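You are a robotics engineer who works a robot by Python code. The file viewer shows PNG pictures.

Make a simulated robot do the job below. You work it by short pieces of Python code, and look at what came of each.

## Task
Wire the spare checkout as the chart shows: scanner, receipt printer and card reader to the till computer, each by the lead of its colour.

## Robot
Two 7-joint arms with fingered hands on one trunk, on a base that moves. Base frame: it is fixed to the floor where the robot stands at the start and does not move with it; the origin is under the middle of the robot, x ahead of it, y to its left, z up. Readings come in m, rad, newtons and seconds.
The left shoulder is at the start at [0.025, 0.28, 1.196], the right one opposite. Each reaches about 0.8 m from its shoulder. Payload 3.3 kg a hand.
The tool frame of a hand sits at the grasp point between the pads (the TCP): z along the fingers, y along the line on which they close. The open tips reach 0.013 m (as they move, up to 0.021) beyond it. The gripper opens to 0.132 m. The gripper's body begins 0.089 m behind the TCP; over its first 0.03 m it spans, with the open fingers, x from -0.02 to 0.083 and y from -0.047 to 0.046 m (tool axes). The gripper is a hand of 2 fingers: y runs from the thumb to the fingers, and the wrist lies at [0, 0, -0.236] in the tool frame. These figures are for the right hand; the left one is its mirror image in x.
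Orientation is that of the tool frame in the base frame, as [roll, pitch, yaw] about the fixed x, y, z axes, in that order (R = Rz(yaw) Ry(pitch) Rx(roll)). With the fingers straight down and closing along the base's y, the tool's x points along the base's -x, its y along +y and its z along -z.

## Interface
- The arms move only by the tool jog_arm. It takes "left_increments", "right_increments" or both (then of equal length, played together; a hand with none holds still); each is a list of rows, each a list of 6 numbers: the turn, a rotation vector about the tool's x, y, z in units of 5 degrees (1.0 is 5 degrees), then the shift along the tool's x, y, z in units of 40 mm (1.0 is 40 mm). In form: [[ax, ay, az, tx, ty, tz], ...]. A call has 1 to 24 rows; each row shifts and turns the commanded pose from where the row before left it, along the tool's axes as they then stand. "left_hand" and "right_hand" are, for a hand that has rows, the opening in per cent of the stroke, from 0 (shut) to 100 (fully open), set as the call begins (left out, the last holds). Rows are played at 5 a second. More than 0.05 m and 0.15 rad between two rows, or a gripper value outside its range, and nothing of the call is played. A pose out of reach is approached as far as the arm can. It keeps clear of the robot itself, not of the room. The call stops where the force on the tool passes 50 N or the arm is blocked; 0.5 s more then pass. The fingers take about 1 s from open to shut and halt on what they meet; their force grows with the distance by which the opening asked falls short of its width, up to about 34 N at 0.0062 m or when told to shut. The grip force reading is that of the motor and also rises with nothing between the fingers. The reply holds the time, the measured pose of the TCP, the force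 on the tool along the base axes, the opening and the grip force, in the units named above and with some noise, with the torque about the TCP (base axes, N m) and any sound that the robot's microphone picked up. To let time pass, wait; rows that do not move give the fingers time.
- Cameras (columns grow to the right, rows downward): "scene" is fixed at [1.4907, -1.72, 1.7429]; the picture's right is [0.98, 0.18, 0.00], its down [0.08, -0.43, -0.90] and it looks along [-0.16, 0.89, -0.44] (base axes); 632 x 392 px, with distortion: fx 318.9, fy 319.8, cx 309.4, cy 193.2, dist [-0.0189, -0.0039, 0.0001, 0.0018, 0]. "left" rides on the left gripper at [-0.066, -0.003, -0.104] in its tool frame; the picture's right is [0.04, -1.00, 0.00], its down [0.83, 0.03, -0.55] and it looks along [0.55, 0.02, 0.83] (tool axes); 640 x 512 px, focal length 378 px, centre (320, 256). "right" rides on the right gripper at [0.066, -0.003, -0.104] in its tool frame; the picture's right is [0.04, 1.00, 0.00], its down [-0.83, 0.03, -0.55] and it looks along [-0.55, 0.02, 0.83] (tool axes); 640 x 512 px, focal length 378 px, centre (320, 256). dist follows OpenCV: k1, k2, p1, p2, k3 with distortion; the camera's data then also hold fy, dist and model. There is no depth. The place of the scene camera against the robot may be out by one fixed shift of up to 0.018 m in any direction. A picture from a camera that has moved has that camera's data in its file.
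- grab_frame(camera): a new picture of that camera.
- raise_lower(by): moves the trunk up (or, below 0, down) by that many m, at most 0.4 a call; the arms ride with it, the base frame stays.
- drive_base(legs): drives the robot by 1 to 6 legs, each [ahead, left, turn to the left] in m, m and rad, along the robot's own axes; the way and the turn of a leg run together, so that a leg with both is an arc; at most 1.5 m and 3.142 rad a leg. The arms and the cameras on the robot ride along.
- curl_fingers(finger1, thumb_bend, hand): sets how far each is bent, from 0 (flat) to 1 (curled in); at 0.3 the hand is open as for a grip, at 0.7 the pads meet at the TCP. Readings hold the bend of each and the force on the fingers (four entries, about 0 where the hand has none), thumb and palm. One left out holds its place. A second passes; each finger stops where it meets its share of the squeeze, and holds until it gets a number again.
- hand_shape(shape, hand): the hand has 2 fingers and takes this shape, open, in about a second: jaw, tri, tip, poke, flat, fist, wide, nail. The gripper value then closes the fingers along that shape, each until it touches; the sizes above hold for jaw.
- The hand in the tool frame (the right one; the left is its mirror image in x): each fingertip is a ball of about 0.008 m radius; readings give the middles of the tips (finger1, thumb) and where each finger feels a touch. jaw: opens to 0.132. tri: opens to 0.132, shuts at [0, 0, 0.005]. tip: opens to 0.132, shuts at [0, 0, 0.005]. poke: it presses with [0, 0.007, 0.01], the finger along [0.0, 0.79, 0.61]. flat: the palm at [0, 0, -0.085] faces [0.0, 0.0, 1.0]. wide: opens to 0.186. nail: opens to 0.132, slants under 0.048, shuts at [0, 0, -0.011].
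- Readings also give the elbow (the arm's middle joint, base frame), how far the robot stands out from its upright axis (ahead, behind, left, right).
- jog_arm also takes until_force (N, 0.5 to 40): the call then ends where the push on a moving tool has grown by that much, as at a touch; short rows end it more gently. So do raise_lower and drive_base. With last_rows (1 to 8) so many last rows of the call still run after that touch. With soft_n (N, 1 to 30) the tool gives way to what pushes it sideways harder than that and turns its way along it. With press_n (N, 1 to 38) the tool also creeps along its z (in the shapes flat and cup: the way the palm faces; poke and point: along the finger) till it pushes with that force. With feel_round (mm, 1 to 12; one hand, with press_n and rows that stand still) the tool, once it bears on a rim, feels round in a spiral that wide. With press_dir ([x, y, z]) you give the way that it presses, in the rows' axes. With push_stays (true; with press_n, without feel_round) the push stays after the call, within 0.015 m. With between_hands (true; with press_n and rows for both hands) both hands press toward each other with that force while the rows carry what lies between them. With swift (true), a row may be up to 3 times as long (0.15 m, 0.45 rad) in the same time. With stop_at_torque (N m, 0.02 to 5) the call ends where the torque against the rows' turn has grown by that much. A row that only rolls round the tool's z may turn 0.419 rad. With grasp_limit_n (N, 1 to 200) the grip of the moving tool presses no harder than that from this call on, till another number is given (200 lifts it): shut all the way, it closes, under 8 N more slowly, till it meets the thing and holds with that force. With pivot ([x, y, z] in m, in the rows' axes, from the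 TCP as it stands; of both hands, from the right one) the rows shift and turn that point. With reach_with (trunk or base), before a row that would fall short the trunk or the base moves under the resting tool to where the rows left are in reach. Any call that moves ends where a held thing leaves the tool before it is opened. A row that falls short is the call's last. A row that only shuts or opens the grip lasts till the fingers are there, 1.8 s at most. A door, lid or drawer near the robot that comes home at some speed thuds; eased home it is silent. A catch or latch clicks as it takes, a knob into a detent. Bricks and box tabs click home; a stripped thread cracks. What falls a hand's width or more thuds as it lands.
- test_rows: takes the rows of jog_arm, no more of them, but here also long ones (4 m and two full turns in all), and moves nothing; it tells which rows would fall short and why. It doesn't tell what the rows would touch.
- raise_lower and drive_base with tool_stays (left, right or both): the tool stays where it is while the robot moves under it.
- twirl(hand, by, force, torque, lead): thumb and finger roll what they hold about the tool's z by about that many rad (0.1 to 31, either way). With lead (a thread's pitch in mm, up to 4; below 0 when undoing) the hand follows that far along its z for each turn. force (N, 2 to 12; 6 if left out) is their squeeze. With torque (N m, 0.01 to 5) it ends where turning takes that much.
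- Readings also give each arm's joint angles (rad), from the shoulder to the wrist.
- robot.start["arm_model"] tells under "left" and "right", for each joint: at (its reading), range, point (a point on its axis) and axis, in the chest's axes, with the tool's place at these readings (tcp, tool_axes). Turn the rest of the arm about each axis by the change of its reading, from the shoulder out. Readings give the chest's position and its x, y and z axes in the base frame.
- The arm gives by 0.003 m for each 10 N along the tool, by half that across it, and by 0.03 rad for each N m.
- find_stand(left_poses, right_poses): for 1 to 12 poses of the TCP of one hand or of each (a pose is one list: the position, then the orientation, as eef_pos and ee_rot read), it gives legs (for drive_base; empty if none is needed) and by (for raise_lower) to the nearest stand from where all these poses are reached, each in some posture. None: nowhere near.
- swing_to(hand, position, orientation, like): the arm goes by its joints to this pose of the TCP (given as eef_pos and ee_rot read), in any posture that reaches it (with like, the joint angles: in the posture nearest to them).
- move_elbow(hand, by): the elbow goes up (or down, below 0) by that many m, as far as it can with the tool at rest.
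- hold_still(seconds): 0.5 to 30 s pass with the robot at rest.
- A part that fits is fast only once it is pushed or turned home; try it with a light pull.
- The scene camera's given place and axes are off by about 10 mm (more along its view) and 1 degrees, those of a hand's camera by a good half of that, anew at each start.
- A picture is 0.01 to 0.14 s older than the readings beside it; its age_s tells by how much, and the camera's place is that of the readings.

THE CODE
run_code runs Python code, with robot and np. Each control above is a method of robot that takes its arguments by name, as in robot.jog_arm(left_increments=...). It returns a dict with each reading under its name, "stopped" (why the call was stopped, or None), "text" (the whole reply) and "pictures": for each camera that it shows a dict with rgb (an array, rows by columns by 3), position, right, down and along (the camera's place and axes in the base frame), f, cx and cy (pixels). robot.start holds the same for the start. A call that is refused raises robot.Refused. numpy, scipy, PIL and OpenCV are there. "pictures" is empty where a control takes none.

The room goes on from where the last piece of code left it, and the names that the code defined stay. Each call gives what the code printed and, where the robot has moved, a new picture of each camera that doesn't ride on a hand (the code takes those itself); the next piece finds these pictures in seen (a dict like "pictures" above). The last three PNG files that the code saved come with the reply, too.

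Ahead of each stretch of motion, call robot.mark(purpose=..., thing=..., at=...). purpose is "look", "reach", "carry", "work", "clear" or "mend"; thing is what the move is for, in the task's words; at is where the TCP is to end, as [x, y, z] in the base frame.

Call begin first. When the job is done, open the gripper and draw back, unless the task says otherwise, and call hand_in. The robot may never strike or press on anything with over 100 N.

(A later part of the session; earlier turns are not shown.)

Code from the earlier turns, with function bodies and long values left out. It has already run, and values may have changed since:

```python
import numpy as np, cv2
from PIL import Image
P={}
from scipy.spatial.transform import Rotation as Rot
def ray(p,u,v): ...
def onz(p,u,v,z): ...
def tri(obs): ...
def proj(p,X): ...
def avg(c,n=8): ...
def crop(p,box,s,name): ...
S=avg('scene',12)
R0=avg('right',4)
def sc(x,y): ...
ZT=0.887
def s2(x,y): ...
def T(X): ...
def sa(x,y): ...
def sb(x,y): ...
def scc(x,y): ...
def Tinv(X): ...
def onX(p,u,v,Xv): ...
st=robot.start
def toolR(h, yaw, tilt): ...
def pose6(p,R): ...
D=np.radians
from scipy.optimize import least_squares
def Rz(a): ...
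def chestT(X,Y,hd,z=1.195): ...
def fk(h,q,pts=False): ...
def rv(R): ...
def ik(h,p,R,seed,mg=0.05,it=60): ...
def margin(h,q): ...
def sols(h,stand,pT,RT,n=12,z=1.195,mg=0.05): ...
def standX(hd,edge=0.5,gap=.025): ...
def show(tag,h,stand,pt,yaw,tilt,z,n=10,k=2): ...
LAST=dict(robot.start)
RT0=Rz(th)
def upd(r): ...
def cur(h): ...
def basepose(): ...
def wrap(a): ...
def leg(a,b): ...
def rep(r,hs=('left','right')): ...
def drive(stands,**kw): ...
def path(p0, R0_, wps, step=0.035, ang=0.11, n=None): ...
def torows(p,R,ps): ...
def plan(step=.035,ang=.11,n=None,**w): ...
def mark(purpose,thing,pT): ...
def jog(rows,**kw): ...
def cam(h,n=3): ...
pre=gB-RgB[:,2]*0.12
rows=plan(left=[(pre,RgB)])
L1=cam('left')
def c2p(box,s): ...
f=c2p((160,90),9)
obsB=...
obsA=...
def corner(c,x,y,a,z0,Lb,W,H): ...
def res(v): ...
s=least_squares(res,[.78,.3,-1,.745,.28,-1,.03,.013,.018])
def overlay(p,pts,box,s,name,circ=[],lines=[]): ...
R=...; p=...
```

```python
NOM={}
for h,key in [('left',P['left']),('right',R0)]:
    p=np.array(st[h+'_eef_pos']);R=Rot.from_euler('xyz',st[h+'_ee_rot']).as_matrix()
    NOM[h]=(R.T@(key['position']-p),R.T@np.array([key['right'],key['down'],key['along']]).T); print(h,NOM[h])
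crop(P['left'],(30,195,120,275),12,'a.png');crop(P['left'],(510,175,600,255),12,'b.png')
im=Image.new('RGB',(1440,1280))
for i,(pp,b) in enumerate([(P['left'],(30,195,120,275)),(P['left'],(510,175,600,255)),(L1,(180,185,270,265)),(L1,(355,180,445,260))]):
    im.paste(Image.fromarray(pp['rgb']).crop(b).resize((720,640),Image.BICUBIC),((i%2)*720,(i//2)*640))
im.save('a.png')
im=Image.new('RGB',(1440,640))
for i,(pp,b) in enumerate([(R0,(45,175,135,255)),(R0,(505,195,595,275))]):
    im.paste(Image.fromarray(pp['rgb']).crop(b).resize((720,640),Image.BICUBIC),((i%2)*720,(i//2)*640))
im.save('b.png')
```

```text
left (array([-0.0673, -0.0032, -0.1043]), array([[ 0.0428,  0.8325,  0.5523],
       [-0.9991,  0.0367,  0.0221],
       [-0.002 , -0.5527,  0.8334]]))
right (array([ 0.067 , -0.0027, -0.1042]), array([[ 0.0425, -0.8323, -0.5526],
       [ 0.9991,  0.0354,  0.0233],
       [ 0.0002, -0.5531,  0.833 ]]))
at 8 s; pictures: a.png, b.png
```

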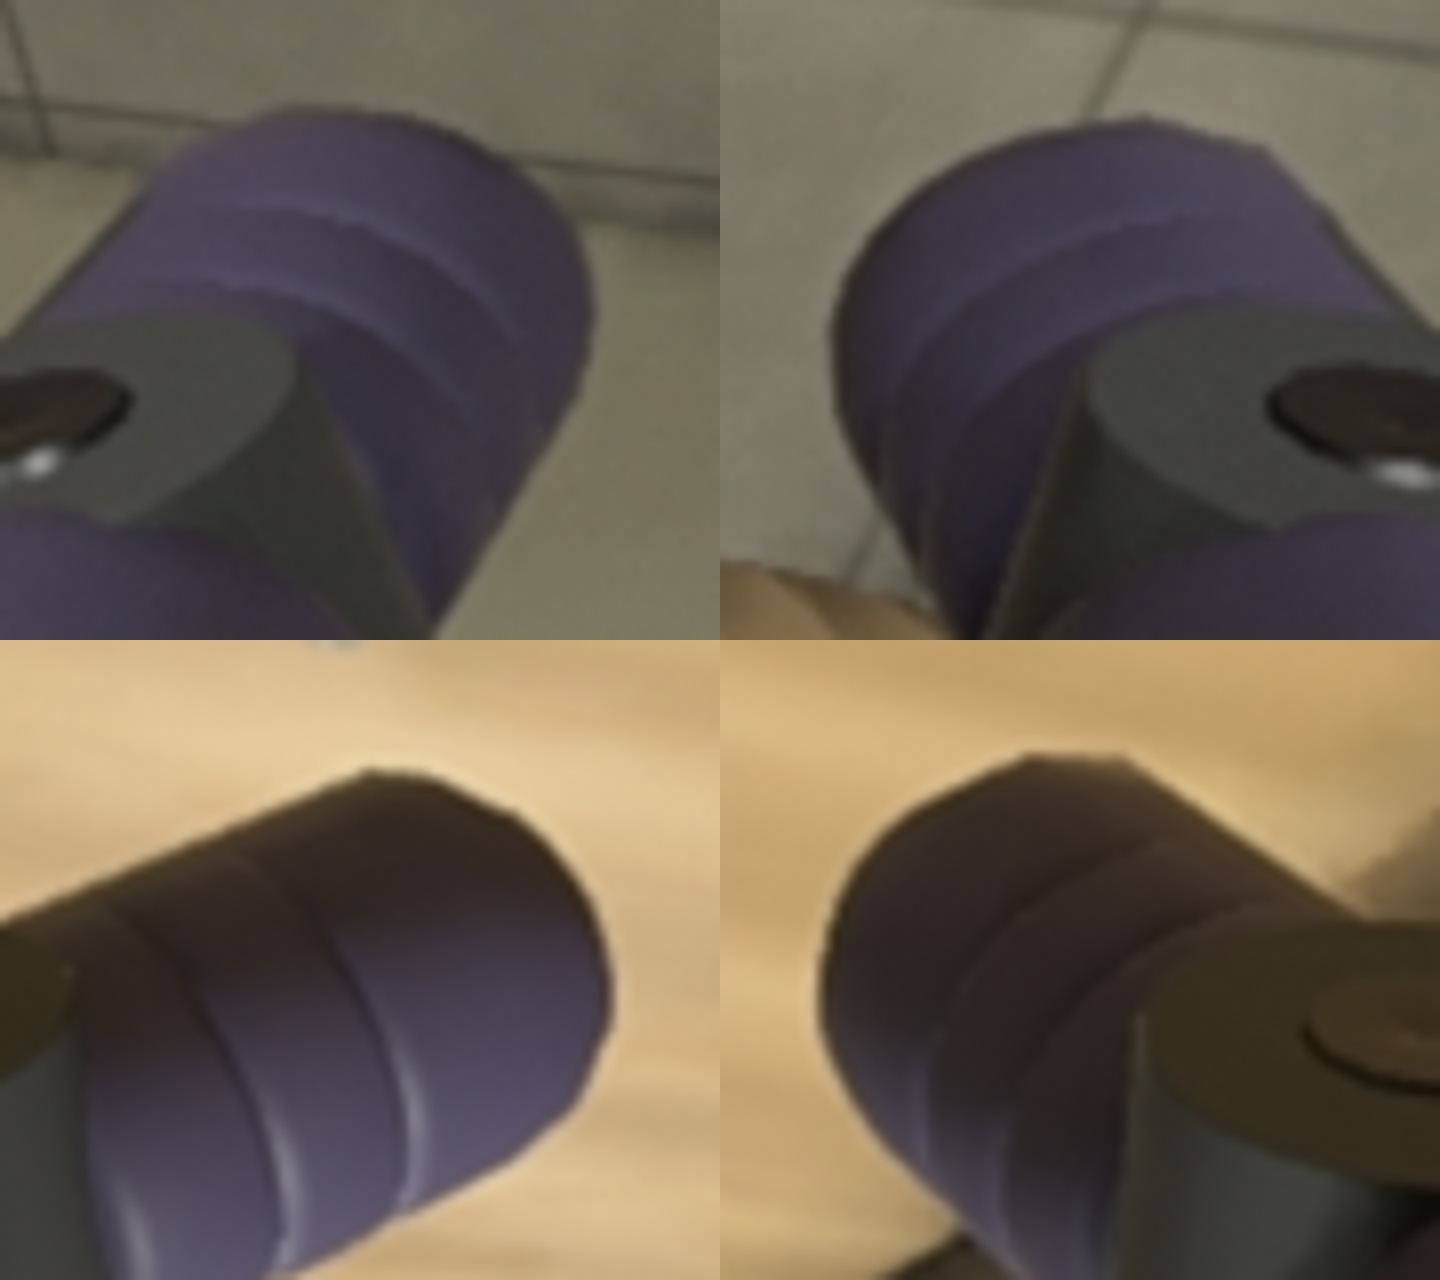

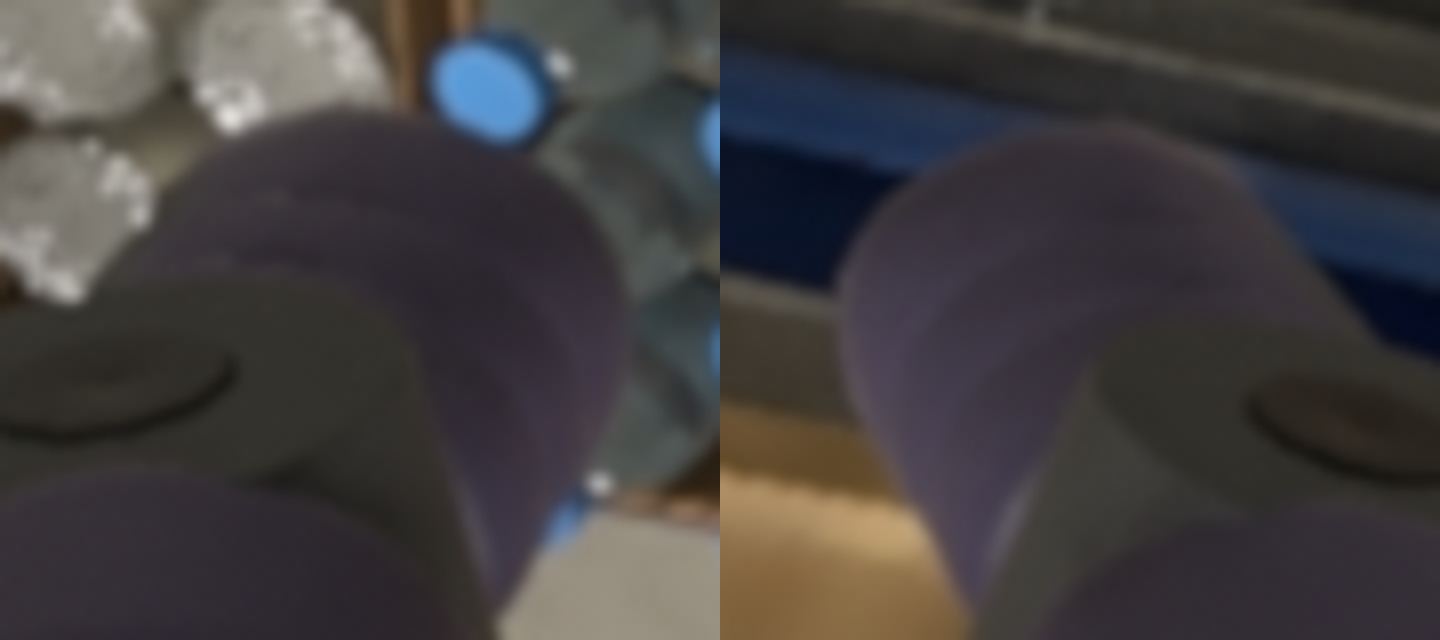

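```python
def unit(v): return np.array(v)/np.linalg.norm(v)
RN=Rot.from_matrix(np.array([[0.0425,0.8322,0.5528],[-0.9991,0.0355,0.0235],[0,-0.5533,0.833]])).as_matrix()
RNr=Rot.from_matrix(np.array([[0.0425,-0.8322,-0.5528],[0.9991,0.0355,0.0235],[0,-0.5533,0.833]])).as_matrix()
NOM={'left':(np.array([-.066,-.003,-.104]),RN),'right':(np.array([.066,-.003,-.104]),RNr)}
def sil(box,off,pts): return [(box[0]+(x-off[0])/8-.5,box[1]+(y-off[1])/8-.5) for x,y in pts]
SIL={'left':[((0,.0741,.0051),sil((30,195),(0,0),[(200,148),(290,105),(400,112),(500,160),(570,230),(596,310),(582,395)])),
 ((0,-.0744,.0051),sil((510,175),(720,0),[(1265,148),(1145,119),(1040,135),(940,180),(860,255),(830,340),(845,430)])),
 ((0,.0251,.0052),sil((180,185),(0,640),[(372,770),(440,780),(520,818),(580,890),(614,990),(580,1100),(520,1155)])),
 ((0,-.0264,.0052),sil((355,180),(720,640),[(1122,757),(1030,754),(920,810),(845,885),(817,990),(840,1080),(890,1155)]))],
 'right':[((0,-.0742,.005),sil((45,175),(0,0),[(200,160),(330,105),(440,115),(545,170),(612,250),(635,330),(615,420)])),
 ((0,.0738,.0052),sil((505,195),(720,0),[(1235,175),(1115,120),(1020,130),(920,175),(855,235),(835,310),(855,400)]))]}
def silres(h,d,w,r_):
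    c0,Rc=NOM[h]; c=c0+Rc@d; Rc=Rc@Rot.from_rotvec(w).as_matrix(); out=[]
    for b,pts in SIL[h]:
        v=Rc.T@(np.array(b)-c)
        for u in pts:
            q=unit([(u[0]-320)/378.5,(u[1]-256)/378.5,1]); out.append(378*(np.arccos(q@unit(v))-np.arcsin(r_/np.linalg.norm(v))))
    return np.array(out)
for h in SIL:
    s=least_squares(lambda v:np.r_[silres(h,v[:3],v[3:6],v[6]),v[:3]/.006,v[3:6]/.008,(v[6]-.008)/.001],[0,0,0,0,0,0,.008])
    print(h,s.x,s.fun.round(1))
```

```text
left [ 0.0042  0.0037  0.0112 -0.0014 -0.0084 -0.0027  0.0085] [-1.5 -0.2 -0.3 -0.5  0.   0.1  0.1  0.6 -0.3 -1.2 -1.1 -0.1  0.4  0.4
  0.3  0.1  0.2 -0.1  0.6 -0.2 -1.5  1.8  1.1 -0.7  0.3  0.6  0.2  0.6
  0.7  0.6  1.9 -0.2 -1.  -0.3  0.5]
right [-0.0016  0.0045  0.0043 -0.001   0.0023 -0.0082  0.0085] [ 0.5  0.4  0.  -0.3 -0.1  0.3  0.4 -0.6  0.1 -0.4 -0.3  0.6  0.  -0.7
 -0.3  0.8  0.7 -0.1  0.3 -1.   0.5]
at 8 s; pictures: none, as the robot has not moved
```

```python
CAL={'left':(np.array([.0042,.0037,.0105]),np.array([0,-.004,-.002])),'right':(np.array([-.0016,.0045,.0043]),np.array([0,.001,-.006]))}
def fix(p):
    h=p['h']; c0,Rc=NOM[h]; d,w=CAL[h]; t,R=p['tool']
    q=dict(p); q['position']=t+R@(c0+Rc@d); M=R@Rc@Rot.from_rotvec(w).as_matrix(); q['right'],q['down'],q['along']=M.T; return q
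def addtool(p,h):
    c0,Rc=NOM[h]; M=Rot.from_matrix(np.array([p['right'],p['down'],p['along']]).T).as_matrix(); R=M@Rc.T
    p['tool']=(p['position']-R@c0,R); p['h']=h; return fix(p)
def cam(h,n=6):
    p=avg(h,n)
    for k in ['position','right','down','along']: p[k]=RT0.T@p[k]
    return addtool(p,h)
L1=addtool(L1,'left'); print(L1['tool'][0],L1['tcp'][0])
s=least_squares(res,[.78,.3,-1,.745,.28,-1,.03,.013,.018]); print(s.x,np.degrees(s.x[[2,5]]),np.abs(s.fun).max())
def grasp(h,x,y,a,z0,tilt,back=.003,up=.0105):
    R=toolR(h,a,D(tilt)); ball=np.array([x,y,z0+up])-back*np.array([np.cos(a),np.sin(a),0]); return ball-R[:,2]*.005,R
g,Rg=grasp('left',*s.x[:3],ZT,35)
pre=g-Rg[:,2]*.045
mark('reach','green lead',g)
r=jog(plan(left=[(pre,Rg)],step=.025))
L2=cam('left'); print(pre,L2['tool'][0])
def boxlines(x,y,a,z0,Lb,W,H):
    cs=[(i,j,k) for i in(-1,1) for j in(-1,1) for k in(0,1)]
    return [(corner(c,x,y,a,z0,Lb,W,H),corner(d,x,y,a,z0,Lb,W,H)) for c in cs for d in cs if c<d and sum(u!=v for u,v in zip(c,d))==1]
overlay(L2,[],(180,100,420,280),6,'a.png',lines=boxlines(*s.x[:3],ZT,*s.x[6:])+boxlines(*s.x[3:6],ZT,*s.x[6:]))
crop(L2,(180,100,420,280),6,'b.png')
```

```text
[0.7443 0.3624 0.9967] [0.744  0.3625 0.9967]
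[ 0.7608  0.2747 -0.8929  0.7275  0.2465 -0.8938  0.0334  0.0119  0.0176] [-51.1617 -51.2118] 0.7058929026810858
t 9.4 stopped: None base [0.181 0.256] -5.6 chest z 1.1957 out [0.588, 0.306, 0.445, 0.643]
  left [0.7404 0.2988 0.9394] yaw -51.2 tilt 35.1 roll 0.4 F [-0.3  0.5  0. ] w 0.0327 g 0.1 q [1.674, 0.438, -1.723, 1.464, -0.86, -0.059, 0.236] elb [0.52 0.61 1.21]
[0.7409 0.2993 0.9385] [0.7415 0.2989 0.9409]
at 9 s; pictures: scene, a.png, b.png
```

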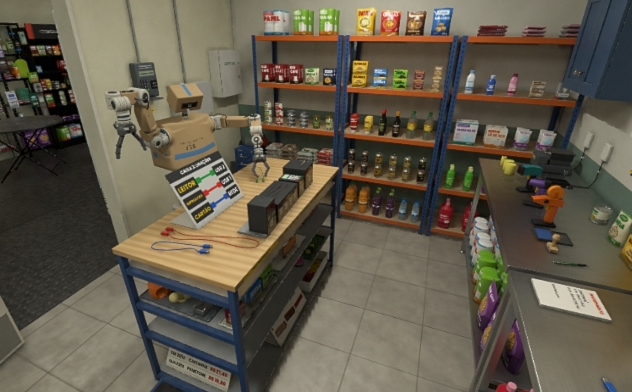

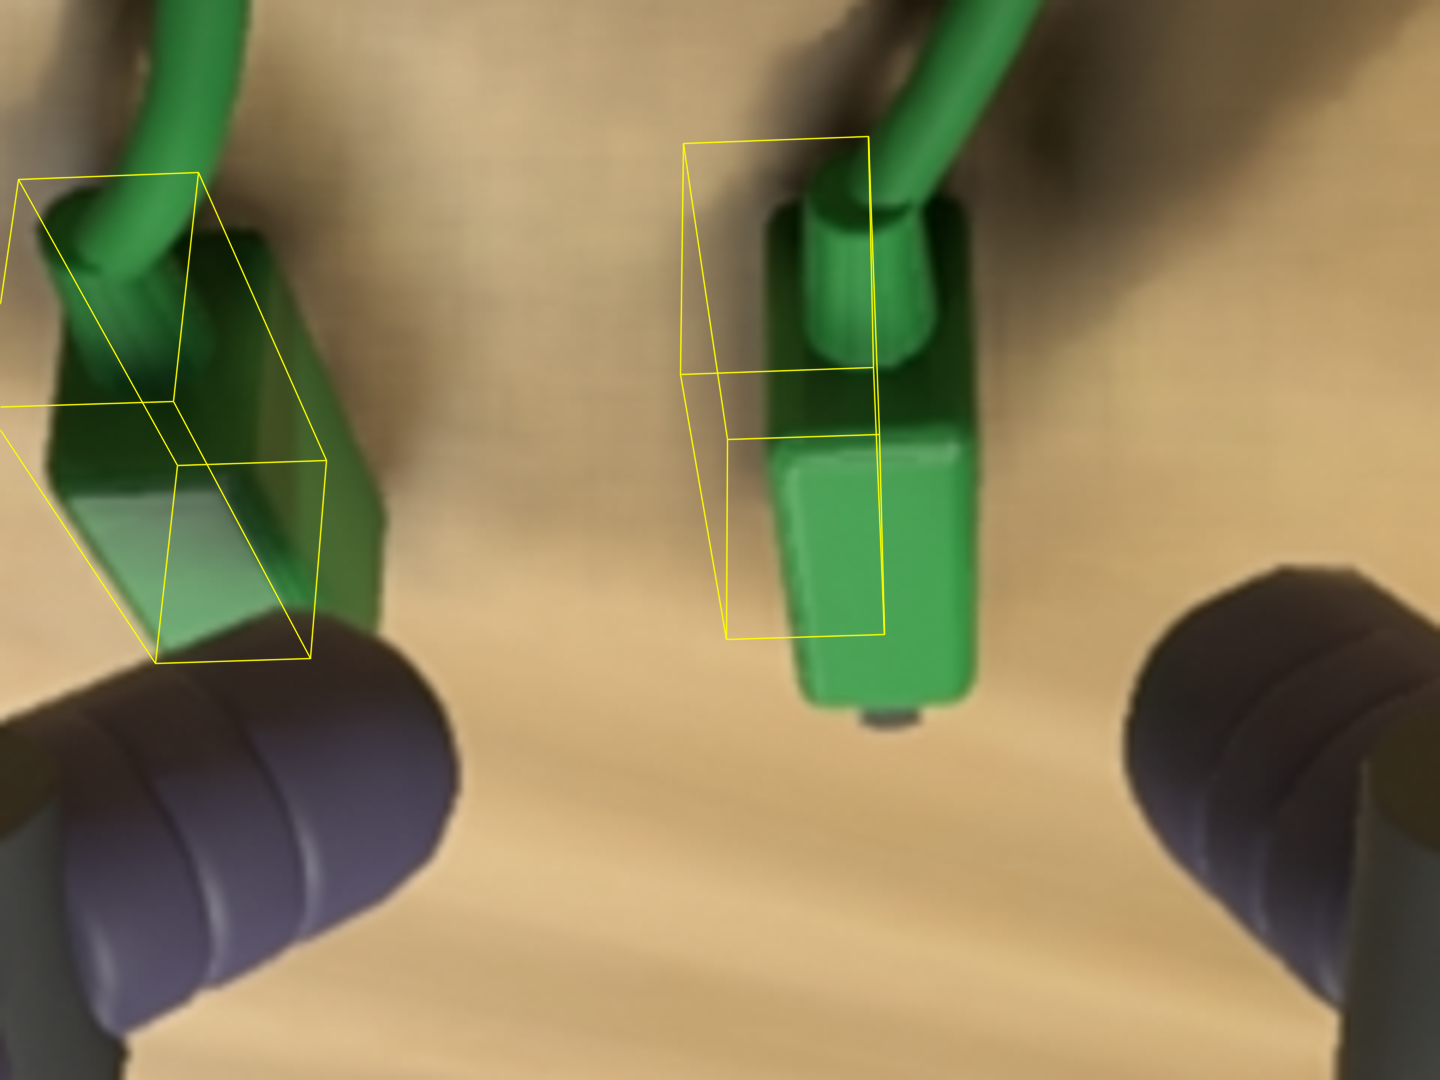

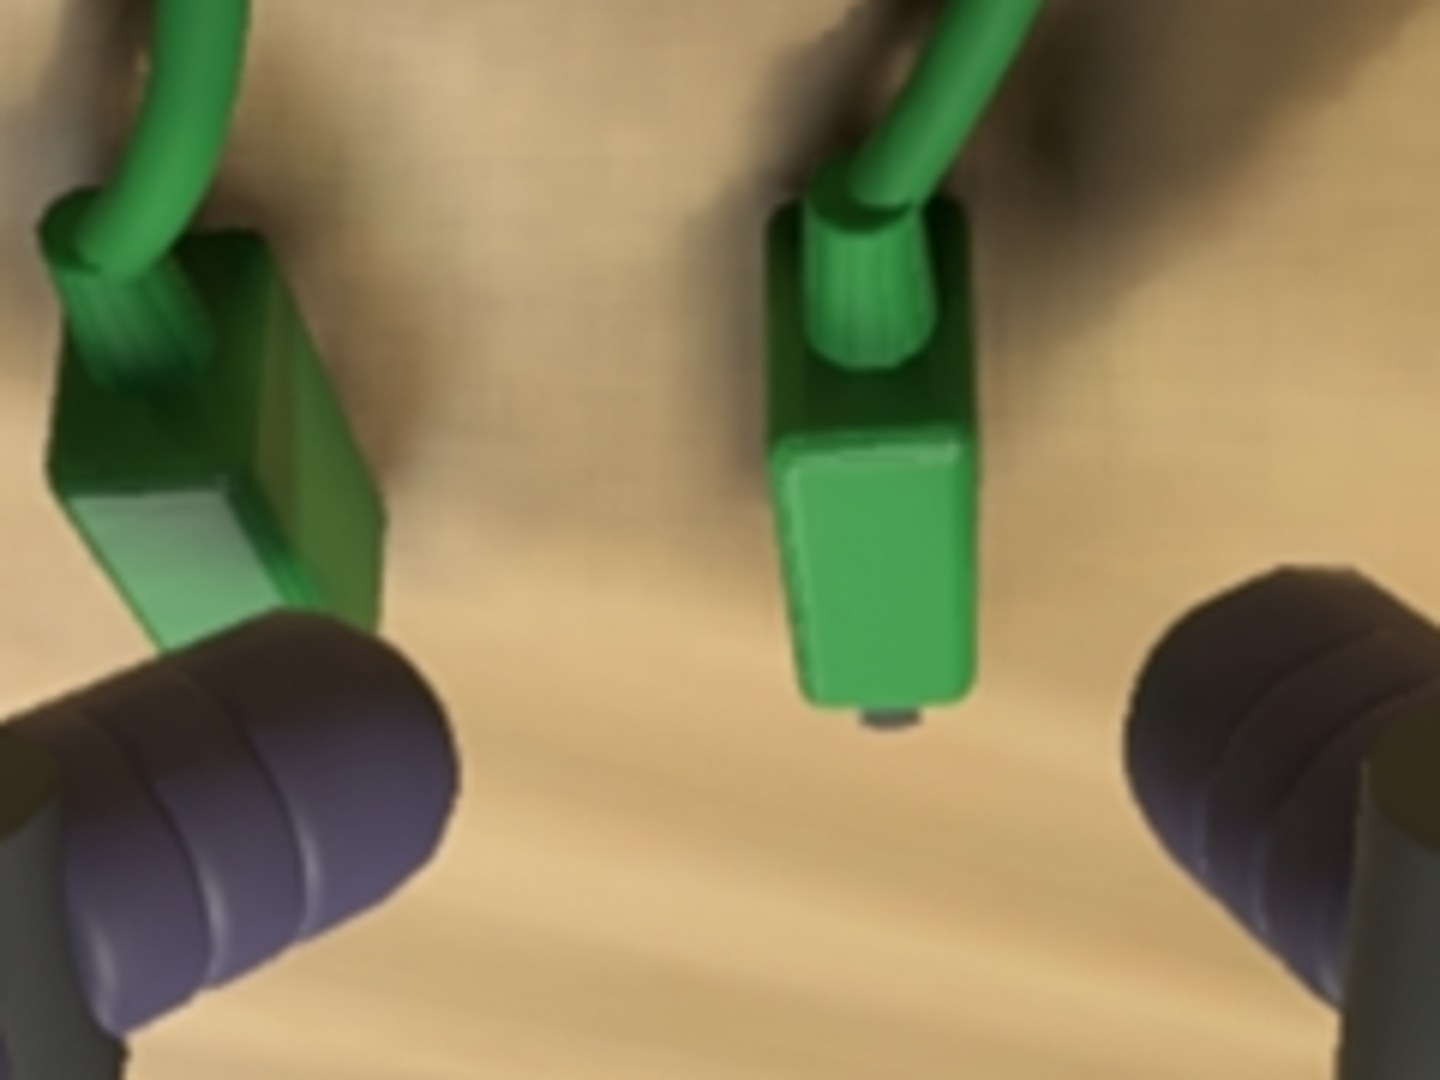

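```python
f=c2p((180,100),6)
obsB2=[((-1,-1,1),f(766,440)),((-1,1,1),f(980,432)),((1,1,1),f(976,703)),((1,-1,1),f(805,710)),((-1,1,0),f(968,193)),((-1,-1,0),f(766,202))]
obsA2=[((-1,-1,1),f(44,480)),((-1,1,1),f(250,472)),((-1,1,0),f(266,227)),((1,1,0),f(390,512))]
def res2(v):
    o=[]
    for p,oB,oA in [(L1,obsB,obsA),(L2,obsB2,obsA2)]:
        o+=[proj(p,corner(c,*v[0:3],*v[6:]))-u for c,u in oB]+[proj(p,corner(c,*v[3:6],*v[6:]))-u for c,u in oA]
    return np.concatenate(o)
s=least_squares(res2,np.r_[s.x[:6],ZT,s.x[6:]]); print(s.x,np.degrees(s.x[[2,5]]),s.fun.round(1))
print(L2['tool'][0],L2['position'])
```

```text
[ 0.7544  0.2929 -0.8754  0.7247  0.2681 -0.88    0.9045  0.0292  0.011
  0.0156] [-50.1547 -50.4215] [-1.4  3.5 -1.4  2.7 -0.4  1.6 -0.5  1.1 -0.2  2.3 -0.6  2.1 -0.7  2.8
 -0.8  2.  -0.4  1.2 -0.7  0.6  0.3  2.3  0.4  1.8  0.9 -0.5  0.3 -0.7
  0.8 -2.4  0.7 -2.4  0.5 -1.3  0.7 -1.2  0.1 -2.  -0.1 -2.   1.  -1.3
  0.9 -1.2]
[0.7415 0.2989 0.9409] [0.6826 0.3832 0.9877]
at 9 s; pictures: none, as the robot has not moved
```

```python
crop(L2,(0,0,640,512),2,'a.png')
def match(pa,pb,mask=None,n=600):
    ga=cv2.cvtColor(pa['rgb'],cv2.COLOR_RGB2GRAY);gb=cv2.cvtColor(pb['rgb'],cv2.COLOR_RGB2GRAY)
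    sf=cv2.SIFT_create(contrastThreshold=.015); up=lambda g:cv2.resize(g,None,fx=2,fy=2,interpolation=cv2.INTER_CUBIC)
    ka,da=sf.detectAndCompute(up(ga),None);kb,db=sf.detectAndCompute(up(gb),None)
    out=[]
    for m,m2 in cv2.BFMatcher().knnMatch(da,db,k=2):
        if m.distance<.7*m2.distance:
            a=(np.array(ka[m.queryIdx].pt)+.25)/2-.5;b=(np.array(kb[m.trainIdx].pt)+.25)/2-.5
            if np.linalg.norm(a-b)>4: out.append((a,b))
    return out
M12=match(L1,L2)
for a,b in M12:
    X,e=tri([(L1,*a),(L2,*b)]); print(a.round(1),b.round(1),X,(proj(L1,X)-a).round(1))
```

```text
[ 30.  325.1] [431.6 229.6] [0.6799 0.3855 1.0121] [ -28.2 -126.2]
[115.4 249.3] [ 72.7 281.6] [0.6878 0.1785 0.9374] [ 7.3 -5.4]
[120.5 452. ] [121.2 437. ] [0.6995 0.3236 1.0233] [   1.7 -115.3]
[121.7 378.2] [ 63.9 288.1] [0.6883 0.6318 1.0524] [35.6  6.4]
[137.5 409.1] [144.5 412.1] [0.7106 0.2613 1.0167] [ 12.5 -64.2]
[137.7 409. ] [144.5 412.1] [0.7107 0.2606 1.0167] [ 12.5 -63.8]
[138.1 405.2] [143.9 415.8] [0.7135 0.2403 1.0166] [ 15.1 -54.6]
[154.1 240.6] [579.1 320.6] [0.703  0.3718 0.996 ] [  7. -54.]
[155.9 453.1] [142.  416.8] [0.6896 0.42   1.0168] [-131.5 -359.6]
[183.6 381.5] [138.5 389.8] [ 0.7756 -0.0644  0.9929] [  6.2 -17.6]
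[185.1 156.4] [191.9 185.9] [0.7136 0.2747 0.9209] [-0.7  1.3]
[186.1 383.5] [139.  391.7] [ 0.7834 -0.0965  0.9937] [  5.9 -16.6]
[196.4 445.1] [137.5 460.9] [ 0.8592 -0.3899  1.0941] [  5.7 -11.3]
[198.1 450.3] [136.  456.1] [ 0.8501 -0.3451  1.0906] [  3.7 -17. ]
[198.1 447. ] [135.9 458.9] [ 0.8778 -0.4782  1.1029] [  4.9 -11.5]
[206.6 389.4] [128.2 397.2] [ 1.2403 -2.4053  0.9325] [ 0.2 -0.1]
[207.4 180.1] [314.1 214.2] [0.7189 0.3312 0.9602] [  2. -14.]
[210.1 407.5] [130.2 416.4] [ 1.3399 -2.7356  1.052 ] [ 0. -0.]
[210.5 402.9] [130.6 412.1] [ 1.3004 -2.5459  1.0213] [-0.2  0.1]
[212.  390.3] [133.  397.2] [ 1.3829 -2.9378  0.9204] [-0.2  0.1]
[217.2 426.8] [137.2 437.7] [ 1.3824 -2.6324  1.1849] [ 0.1 -0. ]
[217.9 465.3] [135.2 479.9] [ 1.4205 -2.6832  1.4451] [ 0.1 -0.1]
[218.  403.1] [140.1 412.2] [ 1.3348 -2.446   1.023 ] [ 0. -0.]
[219.9 405.1] [141.9 414.1] [ 1.369  -2.5361  1.036 ] [ 0. -0.]
[219.9 405.1] [141.9 414.1] [ 1.369  -2.5361  1.036 ] [ 0. -0.]
[221.8 406.9] [143.9 415.8] [ 1.4081 -2.6416  1.049 ] [ 0. -0.]
[222.  407.1] [143.9 415.8] [ 1.4325 -2.7427  1.0509] [-0.  0.]
[222.2 403.1] [144.5 412.1] [ 1.3872 -2.5499  1.0234] [-0.1  0. ]
[222.8 392. ] [146.  399.7] [ 1.3946 -2.5873  0.9448] [-0.1  0. ]
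[234.8 396.2] [160.2 403.1] [ 1.5301 -2.7373  0.9693] [ 0.4 -0.3]
[239.4 410.6] [163.8 419.7] [ 1.5382 -2.614   1.0776] [ 0.1 -0. ]
[240.1 417.5] [164.4 427.1] [ 1.5368 -2.5762  1.1251] [ 0.2 -0.1]
[243.  389.6] [168.  396.7] [ 1.6312 -2.893   0.9176] [-0.4  0.2]
[245.8 301.4] [209.2 321.3] [ 0.8499 -0.0746  0.8958] [ 2.5 -3.7]
[246.5 396.3] [172.4 404.7] [ 1.554  -2.5032  0.9791] [-0.2  0.2]
[246.5 396.3] [172.4 404.7] [ 1.554  -2.5032  0.9791] [-0.2  0.2]
[254.7 351.7] [184.9 369.8] [ 1.0503 -0.724   0.8904] [-3.5  1.1]
[255.1 381.8] [184.4 390.1] [ 1.4856 -2.077   0.8988] [-0.  0.]
[260.  381.3] [189.9 389.9] [ 1.4952 -2.0054  0.8996] [-0.1  0.1]
[266.2 115.1] [217.8 142.4] [0.7363 0.283  0.8964] [-32.4   8.3]
[269.2 169.7] [314.1 214.2] [0.7586 0.2799 0.9197] [-0.5  1.5]
[272.1 411. ] [181.6 420.9] [0.6839 0.4447 1.0148] [-602.1 -945.6]
[279.8 174.6] [299.3 488.9] [0.7174 0.3623 0.9892] [-62.4  19. ]
[280.3 415.2] [208.6 424.1] [ 1.8671 -2.6056  1.1189] [-0.  0.]
[283.3 412.4] [211.8 421. ] [ 1.9328 -2.7114  1.1015] [-0.1  0.1]
[285.2 414.8] [213.9 423.6] [ 1.9237 -2.6426  1.1182] [-0.  0.]
[289.6 407.3] [218.9 415.8] [ 1.9454 -2.6072  1.0628] [-0.2  0.1]
[299.6 490. ] [218.2 507.8] [ 1.6779 -1.8378  1.4967] [-3.8  0.4]
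[336.3 294.1] [278.1 342.6] [0.8943 0.0675 0.9272] [-18.    4.1]
[338.2 428. ] [189.9 389.9] [0.5575 0.7308 1.0138] [-8.4 19.9]
[347.7 257.4] [349.  298.9] [0.8853 0.1534 0.9074] [ 0.1 -0.2]
[350.4 293.2] [347.6 329.2] [0.9109 0.1174 0.9282] [ 1.8 -3.8]
[352.9 480.3] [281.7 491.6] [ 2.2708 -2.2012  1.5491] [ 0. -0.]
[354.6 290.9] [347.6 329.2] [0.9228 0.1052 0.9231] [ 1.  -1.8]
[356.6 479.7] [285.5 490.9] [ 2.3039 -2.2054  1.5494] [-0.  0.]
[363.2 478.9] [292.4 489.6] [ 2.3678 -2.2171  1.5512] [ 0.1 -0.1]
[367.  478.5] [296.2 489.1] [ 2.3822 -2.1894  1.5461] [ 0. -0.]
[368.3 475.4] [297.4 486. ] [ 2.4145 -2.2216  1.5345] [-0.1  0.1]
[372.4 478.2] [160.2 403.1] [0.616  0.5997 1.0029] [-16.6  43.3]
[375.4 477.9] [304.4 488.3] [ 2.4676 -2.2105  1.5534] [-0.1  0.1]
[375.6 462.6] [305.6 472.9] [ 2.4335 -2.1452  1.445 ] [-0.1  0.1]
[379.7 242.2] [390.  253.5] [0.9113 0.1759 0.8816] [  0.6 -12.6]
[382.6 193.7] [184.6 139.7] [0.6483 0.5244 1.0943] [ 0.2 -0.7]
[387.9 482.5] [316.9 492.6] [ 2.5259 -2.1396  1.5776] [-0.  0.]
[396.4 366.2] [135.5 236.4] [0.66   0.5142 1.046 ] [-13.   22.8]
[408.8 292.2] [ 78.2 271. ] [0.6785 0.4861 1.0362] [ -4.1 205.7]
[412.8 295. ] [ 78.2 271. ] [0.6783 0.4861 1.0361] [ -5.7 204.4]
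[430.3 457. ] [361.4 466.2] [ 2.5774 -1.7145  1.3754] [ 0.2 -0.3]
[430.4 456.7] [361.4 466.2] [ 2.5608 -1.6953  1.3712] [ 0.1 -0.1]
[430.5 437.6] [363.5 448.8] [ 2.3642 -1.4502  1.237 ] [-0.1  0.1]
[430.9 437.5] [363.5 448.8] [ 2.3866 -1.4734  1.2395] [-0.2  0.3]
[433.3 455.2] [365.3 464.9] [ 2.4629 -1.5528  1.342 ] [ 0.2 -0.3]
[433.3 487.3] [361.4 496.4] [ 2.7038 -1.8664  1.5832] [-0.   0.1]
[435. 498.] [362.2 506.5] [ 2.774  -1.942   1.6652] [ 0. -0.]
[436.4 306.5] [495.  400.7] [0.8784 0.2716 0.9865] [-1.1  1.8]
[437.6 468. ] [368.9 479.4] [ 2.3537 -1.4073  1.3875] [-0.  0.]
[437.9 458.4] [370.  469.7] [ 2.3443 -1.385   1.3365] [ 0. -0.]
[438.7 466.2] [369.9 477.4] [ 2.38   -1.4264  1.3829] [-0.1  0.1]
[438.7 452.6] [371.1 464.1] [ 2.3382 -1.3666  1.3061] [-0.   0.1]
[439.7 460.5] [371.2 471.9] [ 2.3717 -1.4042  1.3515] [-0.1  0.1]
[442.1 482.1] [369.7 490.8] [ 2.8153 -1.8994  1.5676] [-0.2  0.2]
[443.  464.9] [382. 478.] [ 1.8539 -0.805   1.2618] [ 0.9 -1.9]
[443.8 488.6] [372.3 497.8] [ 2.6312 -1.6838  1.555 ] [ 0.1 -0.1]
[444.4 446.1] [377.2 458. ] [ 2.3066 -1.282   1.2659] [-0.1  0.1]
[445.7 461.6] [385.4 474.5] [ 1.8414 -0.774   1.2459] [ 1.  -2.1]
[446.1 467.6] [379.5 479.4] [ 2.1957 -1.165   1.3432] [ 0.3 -0.5]
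[447.  129.4] [175.5 305.5] [0.6828 0.4541 1.0238] [-8414.8 -9511.4]
[448.8 432.4] [380.7 443.5] [ 2.4983 -1.4392  1.216 ] [-0.3  0.3]
[448.8 432.4] [380.7 443.5] [ 2.4983 -1.4392  1.216 ] [-0.3  0.3]
[449.1 495.8] [376.1 504.6] [ 2.7563 -1.7813  1.6245] [-0.1  0.1]
[450.9 462.5] [385.4 474.5] [ 2.1389 -1.0663  1.3056] [ 0.4 -0.7]
[450.9 462.5] [385.4 474.5] [ 2.1389 -1.0663  1.3056] [ 0.4 -0.7]
[455.  491.5] [381.4 500.1] [ 2.8383 -1.8104  1.6132] [-0.2  0.2]
[456.7 488.6] [384.  497.7] [ 2.725  -1.6712  1.5637] [-0.1  0.1]
[456.7 488.6] [384.  497.7] [ 2.725  -1.6712  1.5637] [-0.1  0.1]
[457.3 463. ] [388.6 474.6] [ 2.3615 -1.2598  1.3477] [-0.1  0.1]
[457.5 495. ] [384.  497.7] [ 3.1736 -2.1326  1.7061] [ 0.6 -2. ]
[458.2 501.6] [384.  497.7] [ 2.5556 -1.4974  1.5507] [-1.4 -6.9]
[458.2 501.6] [384.  497.7] [ 2.5556 -1.4974  1.5507] [-1.4 -6.9]
[459.4 469.8] [390.1 481.1] [ 2.3889 -1.2789  1.3837] [-0.   0.1]
[459.6 432.7] [392.7 444.1] [ 2.3731 -1.2244  1.1995] [-0.  0.]
[460.4 329.1] [489.2 350.4] [0.9536 0.2246 0.9695] [  1.4 -20.3]
[460.9 463.8] [392.1 474.8] [ 2.387  -1.2594  1.3523] [ 0.1 -0.1]
[473.4 221. ] [305.9 169.7] [0.5615 0.5635 1.1285] [  7.1 -12. ]
[481.2 206.6] [556.5 263. ] [0.8991 0.3058 0.921 ] [ 0.9 -3.1]
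at 9 s; pictures: a.png
```

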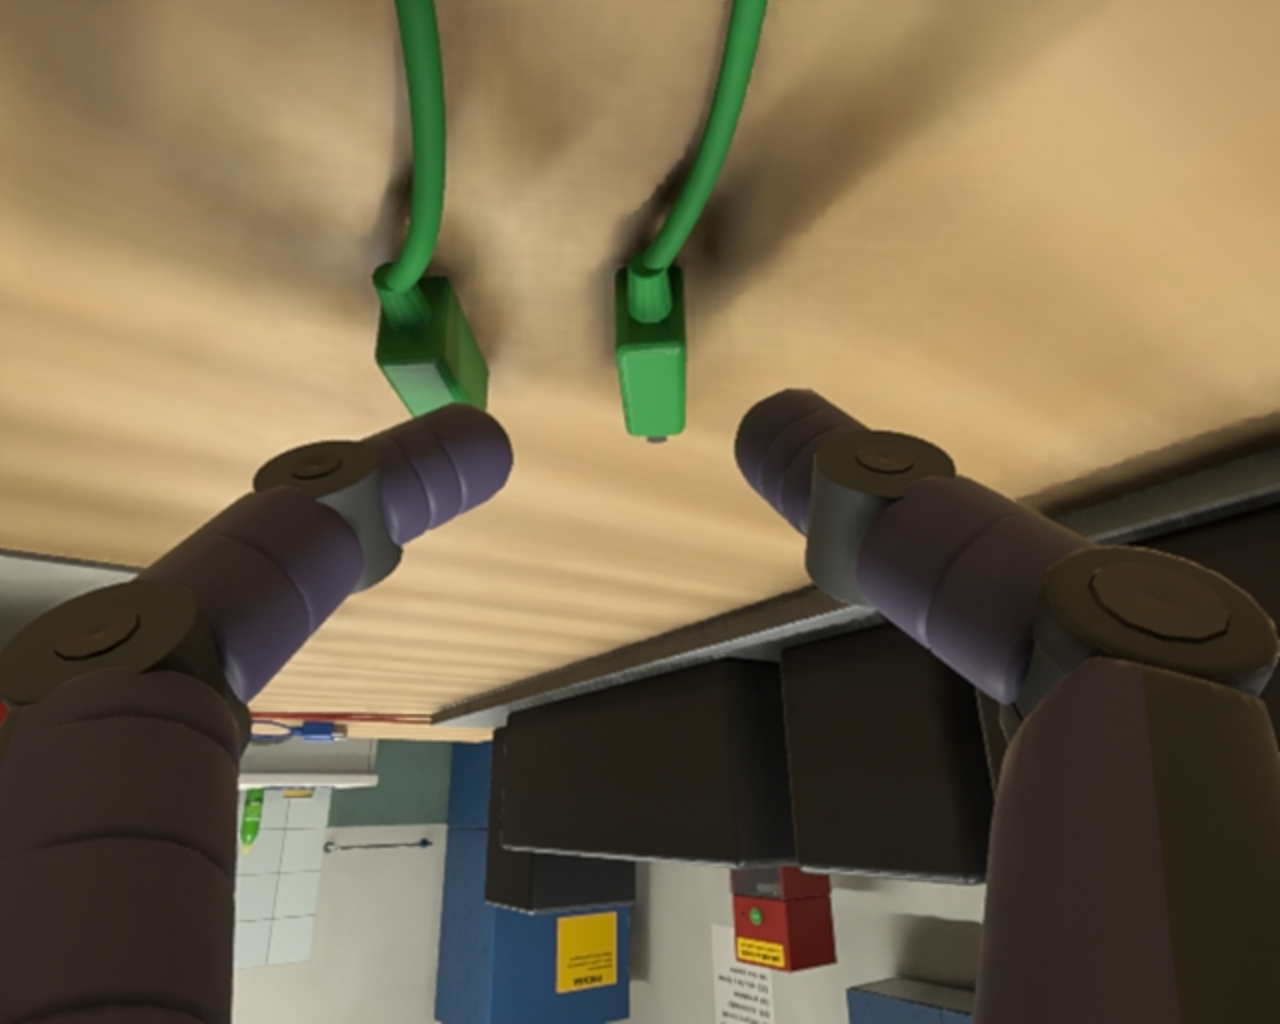

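```python
good=[(a,b) for a,b in M12 if np.abs(proj(L1,tri([(L1,*a),(L2,*b)])[0])-a).max()<.5 and tri([(L1,*a),(L2,*b)])[0][1]<-1]
def pert(p,dp,dr):
    q=dict(p); q['tool']=(p['tool'][0]+dp,Rot.from_rotvec(dr).as_matrix()@p['tool'][1]); return fix(q)
CAL0=dict(CAL)
def res3(v):
    CAL['left']=(v[10:13],v[13:16]); a=pert(L1,v[16:19],v[19:22]); b=pert(L2,v[22:25],v[25:28]); o=[]
    for p,oB,oA in [(a,obsB,obsA),(b,obsB2,obsA2)]:
        o+=[(proj(p,corner(c,*v[0:3],*v[6:10]))-u)/.5 for c,u in oB]+[(proj(p,corner(c,*v[3:6],*v[6:10]))-u)/.5 for c,u in oA]
    o+=[(proj(a,tri([(a,*u),(b,*w)])[0])-u)/.2 for u,w in good[::2]]
    o+=[silres('left',v[10:13],v[13:16],.0085)/1.5,v[10:13]/.006,v[13:16]/.008,v[16:19]/.0005,v[22:25]/.0005,v[19:22]/.001,v[25:28]/.001]
    return np.concatenate(o)
s3=least_squares(res3,np.r_[s.x,CAL0['left'][0],CAL0['left'][1],np.zeros(12)]); sd=np.sqrt(np.diag(np.linalg.inv(s3.jac.T@s3.jac)))
print(s3.x,sd,np.degrees(s3.x[[2,5]]),s3.fun[:44].round(1),sep='\n')
CAL['left']=(s3.x[10:13],s3.x[13:16])
```

```text
[ 0.7551  0.2912 -0.8838  0.7252  0.2661 -0.8938  0.9037  0.0303  0.011
  0.0157  0.0033  0.0032  0.0112 -0.0057 -0.0018 -0.0002 -0.     -0.0004
  0.0005 -0.0003 -0.0001  0.0004  0.      0.0004 -0.0005  0.0004 -0.0001
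 -0.0004]
[0.0008 0.0013 0.0059 0.0006 0.0016 0.0075 0.0012 0.0004 0.0001 0.0002
 0.0006 0.0006 0.0004 0.0047 0.0044 0.0022 0.0004 0.0005 0.0004 0.0009
 0.0008 0.0008 0.0004 0.0005 0.0004 0.0009 0.0008 0.0008]
[-50.6363 -51.21  ]
[-1.5  1.8 -1.3  0.3  0.6  0.3  0.4 -0.8  0.8 -1.1  0.1  0.9 -0.7  0.8
 -0.7 -0.5  0.1 -0.1 -0.6 -1.5  1.3 -0.3  1.5  0.9  1.2  1.5 -0.4  1.3
 -0.7 -1.2 -0.1 -1.5 -0.1 -0.7  0.7 -0.8 -0.4 -0.7 -0.9 -0.4  1.   0.3
 -0.2  1.5]
at 9 s; pictures: none, as the robot has not moved
```

```python
ZT=0.904; PL=(0.0303,0.011,0.0157)
gB=s3.x[:3].copy(); gA=s3.x[3:6].copy()
g,Rg=grasp('left',*gB,ZT,35,back=.002,up=.0098)
def setcur(h,p):
    t,R=p['tool']; LAST[h+'_eef_pos']=list(RT0@t); LAST[h+'_ee_rot']=list(Rot.from_matrix(RT0@R).as_euler('xyz'))
setcur('left',L2)
mark('reach','green lead',g)
r=jog(plan(left=[(g,Rg)],step=.01),left_hand=19,until_force=3)
L3=cam('left'); print(g,L3['tool'][0])
overlay(L3,[],(200,130,440,310),5,'a.png',lines=boxlines(*gB,ZT,*PL),circ=[(L3['tool'][0]+L3['tool'][1]@np.array(t),.008) for t in LAST['left_fingertips']])
```

```text
t 11.2 stopped: stopped in row 3 (left hand): the force on the tool changed by as much as was asked; the commanded pose now lies on the row's line, as far along as the tool got base [0.181 0.255] -5.6 chest z 1.1957 out [0.598, 0.306, 0.436, 0.643]
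  left [0.7517 0.2964 0.9185] yaw -50.8 tilt 35.0 roll 0.1 F [-0.1  1.1  1.2] w 0.024 g 0.1 q [1.628, 0.403, -1.74, 1.384, -0.82, -0.065, 0.192] elb [0.52 0.6  1.2 ]
[0.752  0.295  0.9179] [0.7513 0.2967 0.918 ]
at 11 s; pictures: scene, a.png
```

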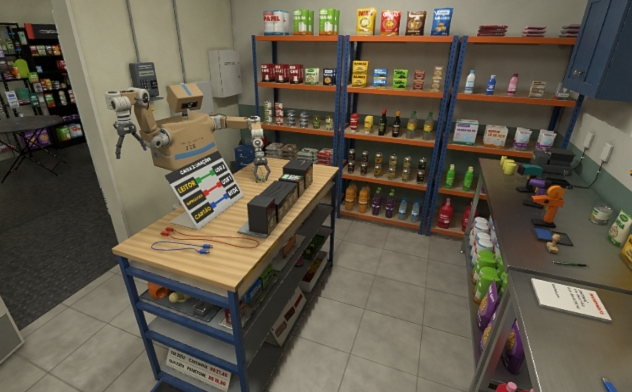

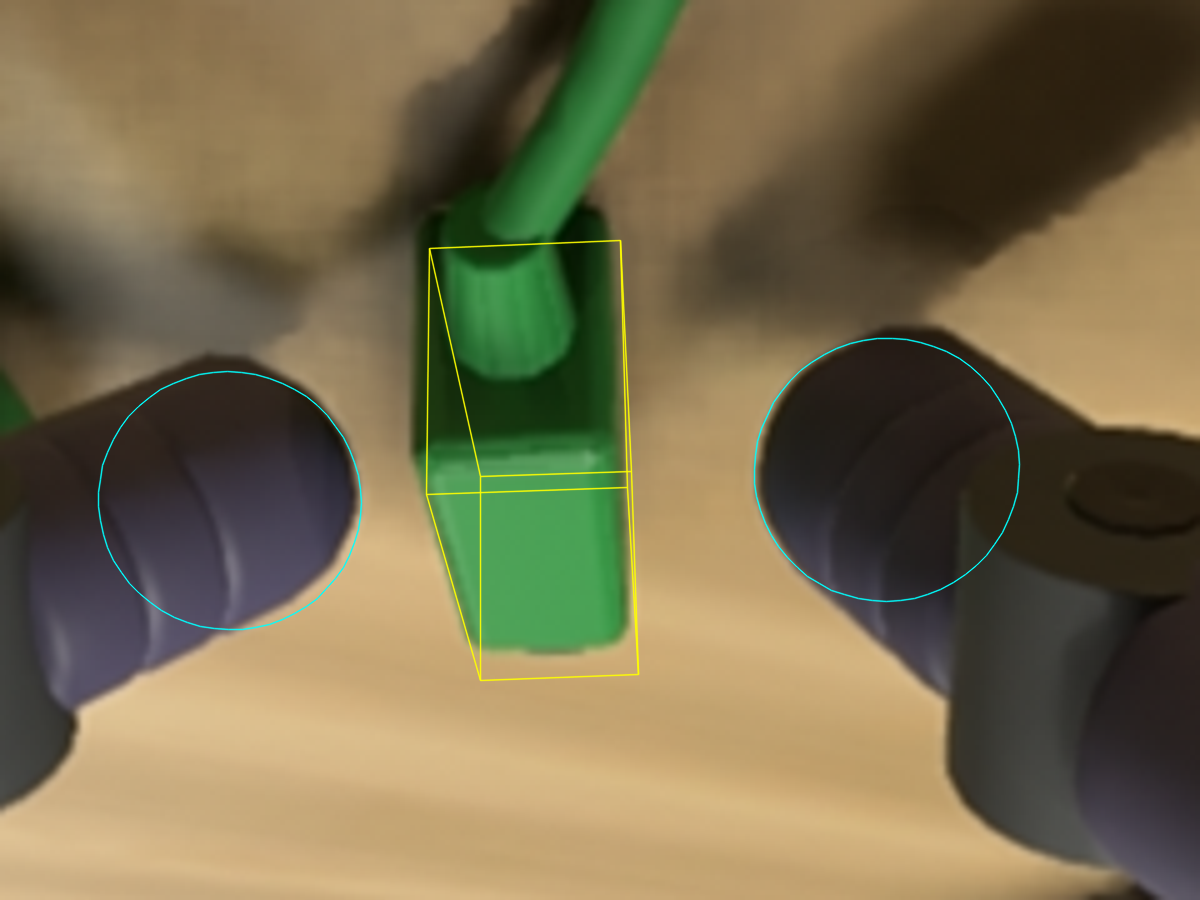

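```python
print(r['text'])
for i in range(4): print(robot.grab_frame(camera='left')['pictures']['left']['position'])
f=c2p((200,130),5)
obsB3=[((-1,-1,1),f(412,448)),((-1,1,1),f(618,440)),((1,1,1),f(630,644)),((1,-1,1),f(472,652)),((-1,1,0),f(606,203)),((-1,-1,0),f(419,212))]
def res4(v):
    CAL['left']=(v[10:13],v[13:16]); a=pert(L1,v[16:19],v[19:22]); b=pert(L2,v[22:25],v[25:28]);c_=pert(L3,v[28:31],v[31:34]); o=[]
    for p,oB,oA in [(a,obsB,obsA),(b,obsB2,obsA2),(c_,obsB3,[])]:
        o+=[(proj(p,corner(c,*v[0:3],*v[6:10]))-u)/.5 for c,u in oB]+[(proj(p,corner(c,*v[3:6],*v[6:10]))-u)/.5 for c,u in oA]
    o+=[(proj(a,tri([(a,*u),(b,*w)])[0])-u)/.2 for u,w in good[::2]]
    o+=[silres('left',v[10:13],v[13:16],.0085)/1.5,v[10:13]/.006,v[13:16]/.008,v[16:19]/.0005,v[22:25]/.0005,v[19:22]/.001,v[25:28]/.001,v[28:31]/.0005,v[31:34]/.001]
    return np.concatenate(o)
s4=least_squares(res4,np.r_[s3.x,np.zeros(6)]); print(s4.x,np.degrees(s4.x[[2,5]]))
```

```text
t: 11.2
left_eef_pos: [0.7942, 0.149, 0.9185]
left_ee_rot: [3.14, -0.611, -1.075]
left_contact_force: [0.1, 1.1, 1.2]
left_wrist_torque: [0.0, 0.01, 0.01]
left_width: 0.024
left_gripper_force: 0.1
left_shape: jaw
left_bend: [0.63, 0.63]
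left_finger forces: [1.4, 0.1, 0.0, 0.0, 0.1, 0.0]
left_fingertips: [[0.0007, 0.0198, 0.0056], [-0.0001, -0.0206, 0.005]]
left_touch: [[-0.0036, 0.0371, -0.0019], -]
left_joint angles: [1.628, 0.403, -1.74, 1.384, -0.82, -0.065, 0.192]
left_elbow: [0.6259, 0.488, 1.2014]
right_eef_pos: [0.3056, -0.387, 1.2359]
right_ee_rot: [3.138, 0.002, 2.852]
right_contact_force: [-0.2, -0.2, 0.7]
right_wrist_torque: [0.01, 0.01, -0.03]
right_width: 0.1316
right_gripper_force: 0.1
right_shape: jaw
right_bend: [0.3, 0.3]
right_finger forces: [0.0, 0.0, 0.1, 0.0, 0.0, 0.0]
right_fingertips: [[-0.0003, 0.0738, 0.0052], [-0.0005, -0.0742, 0.0049]]
right_joint angles: [2.967, 0.197, 1.974, 1.384, 1.002, 1.438, 1.396]
right_elbow: [0.2146, -0.1548, 1.4655]
left joints allow a turn about the tool's z of: [3.665, -3.491]
trunk travel left (down, up): [-0.477, 0.284]
robot x, y, heading: [0.2261, 0.2166, -0.288]
stands out: [0.598, 0.306, 0.436, 0.643]
chest position: [0.2374, 0.2156, 1.1957]
chest axes: [[0.9587, -0.2828, -0.0288], [0.283, 0.9591, 0.001], [0.0273, -0.0091, 0.9996]]
stopped in row 3 (left hand): the force on the tool changed by as much as was asked; the commanded pose now lies on the row's line, as far along as the tool got
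[0.7422 0.2508 0.9652]
[0.7422 0.2508 0.9652]
[0.7422 0.2508 0.9652]
[0.7422 0.2508 0.9652]
[ 0.7552  0.2905 -0.881   0.725   0.2652 -0.8898  0.902   0.0304  0.0111
  0.0158  0.0033  0.004   0.0112  0.0017 -0.0016 -0.0001 -0.     -0.0003
  0.0006 -0.0005  0.0003  0.0003 -0.0005  0.0005 -0.0013  0.0004 -0.0006
 -0.0002  0.0005 -0.0002  0.0008  0.0004  0.0002 -0.0001] [-50.4793 -50.9835]
at 11 s; pictures: none, as the robot has not moved
```

```python
CAL['left']=(s4.x[10:13],s4.x[13:16]); ZT=0.902; PL=(0.0304,0.0111,0.0158)
gB=s4.x[:3].copy(); gA=s4.x[3:6].copy()
setcur('left',pert(L3,s4.x[28:31],s4.x[31:34]))
g,Rg=grasp('left',*gB,ZT,35,back=.002,up=.0095); print(g-cur('left')[0])
rows=plan(left=[(g,Rg)],n=1)
r=jog(rows,left_hand=12)
Z=[0.]*6
r=jog({'left_increments':[Z]},left_hand=0)
print([l for l in r['text'].split('\n') if l.startswith('left')])
def cam(h,n=4):
    p=avg(h,n)
    for k in ['position','right','down','along']: p[k]=RT0.T@p[k]
    return addtool(p,h)
L4=cam('left')
overlay(L4,[],(200,130,440,310),5,'a.png',lines=boxlines(*gB,ZT,*PL),circ=[(L4['tool'][0]+L4['tool'][1]@np.array(t),.008) for t in LAST['left_fingertips']])
S2=avg('scene',6); crop(S2,(235,150,285,195),20,'b.png')
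```

```text
[ 0.0003 -0.0023 -0.0031]
t 11.9 stopped: None base [0.181 0.255] -5.6 chest z 1.1957 out [0.595, 0.306, 0.432, 0.643]
  left [0.7516 0.2937 0.9158] yaw -50.4 tilt 34.8 roll -0.4 F [-1.1  1.   3.5] w 0.0191 g 20.7 q [1.625, 0.389, -1.742, 1.379, -0.82, -0.079, 0.199] elb [0.52 0.59 1.2 ]
t 12.4 stopped: None base [0.181 0.255] -5.6 chest z 1.1957 out [0.595, 0.306, 0.432, 0.643]
  left [0.7518 0.2939 0.9158] yaw -50.5 tilt 34.7 roll -0.4 F [0.  0.5 5.1] w 0.0184 g 33.6 q [1.625, 0.389, -1.744, 1.381, -0.822, -0.082, 0.201] elb [0.52 0.59 1.2 ]
['left_eef_pos: [0.7938, 0.1466, 0.9158]', 'left_ee_rot: [-3.133, -0.606, -1.076]', 'left_contact_force: [0.1, 0.5, 5.1]', 'left_mean force: [-0.29, 0.62, 4.34]', 'left_wrist_torque: [0.01, -0.02, 0.01]', 'left_width: 0.0184', 'left_gripper_force: 33.6', 'left_shape: jaw', 'left_bend: [0.7, 0.65]', 'left_finger forces: [28.4, 0.0, 0.0, 0.0, 28.8, 0.0]', 'left_fingertips: [[-0.0002, 0.0102, 0.0019], [-0.0004, -0.0121, 0.0024]]', 'left_touch: [[-0.0013, 0.0056, 0.0013], [-0.0002, -0.0073, 0.0021]]', 'left_joint angles: [1.625, 0.389, -1.744, 1.381, -0.822, -0.082, 0.201]', 'left_elbow: [0.6242, 0.4817, 1.2]', "left joints allow a turn about the tool's z of: [3.665, -3.491]"]
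at 12 s; pictures: scene, a.png, b.png
```

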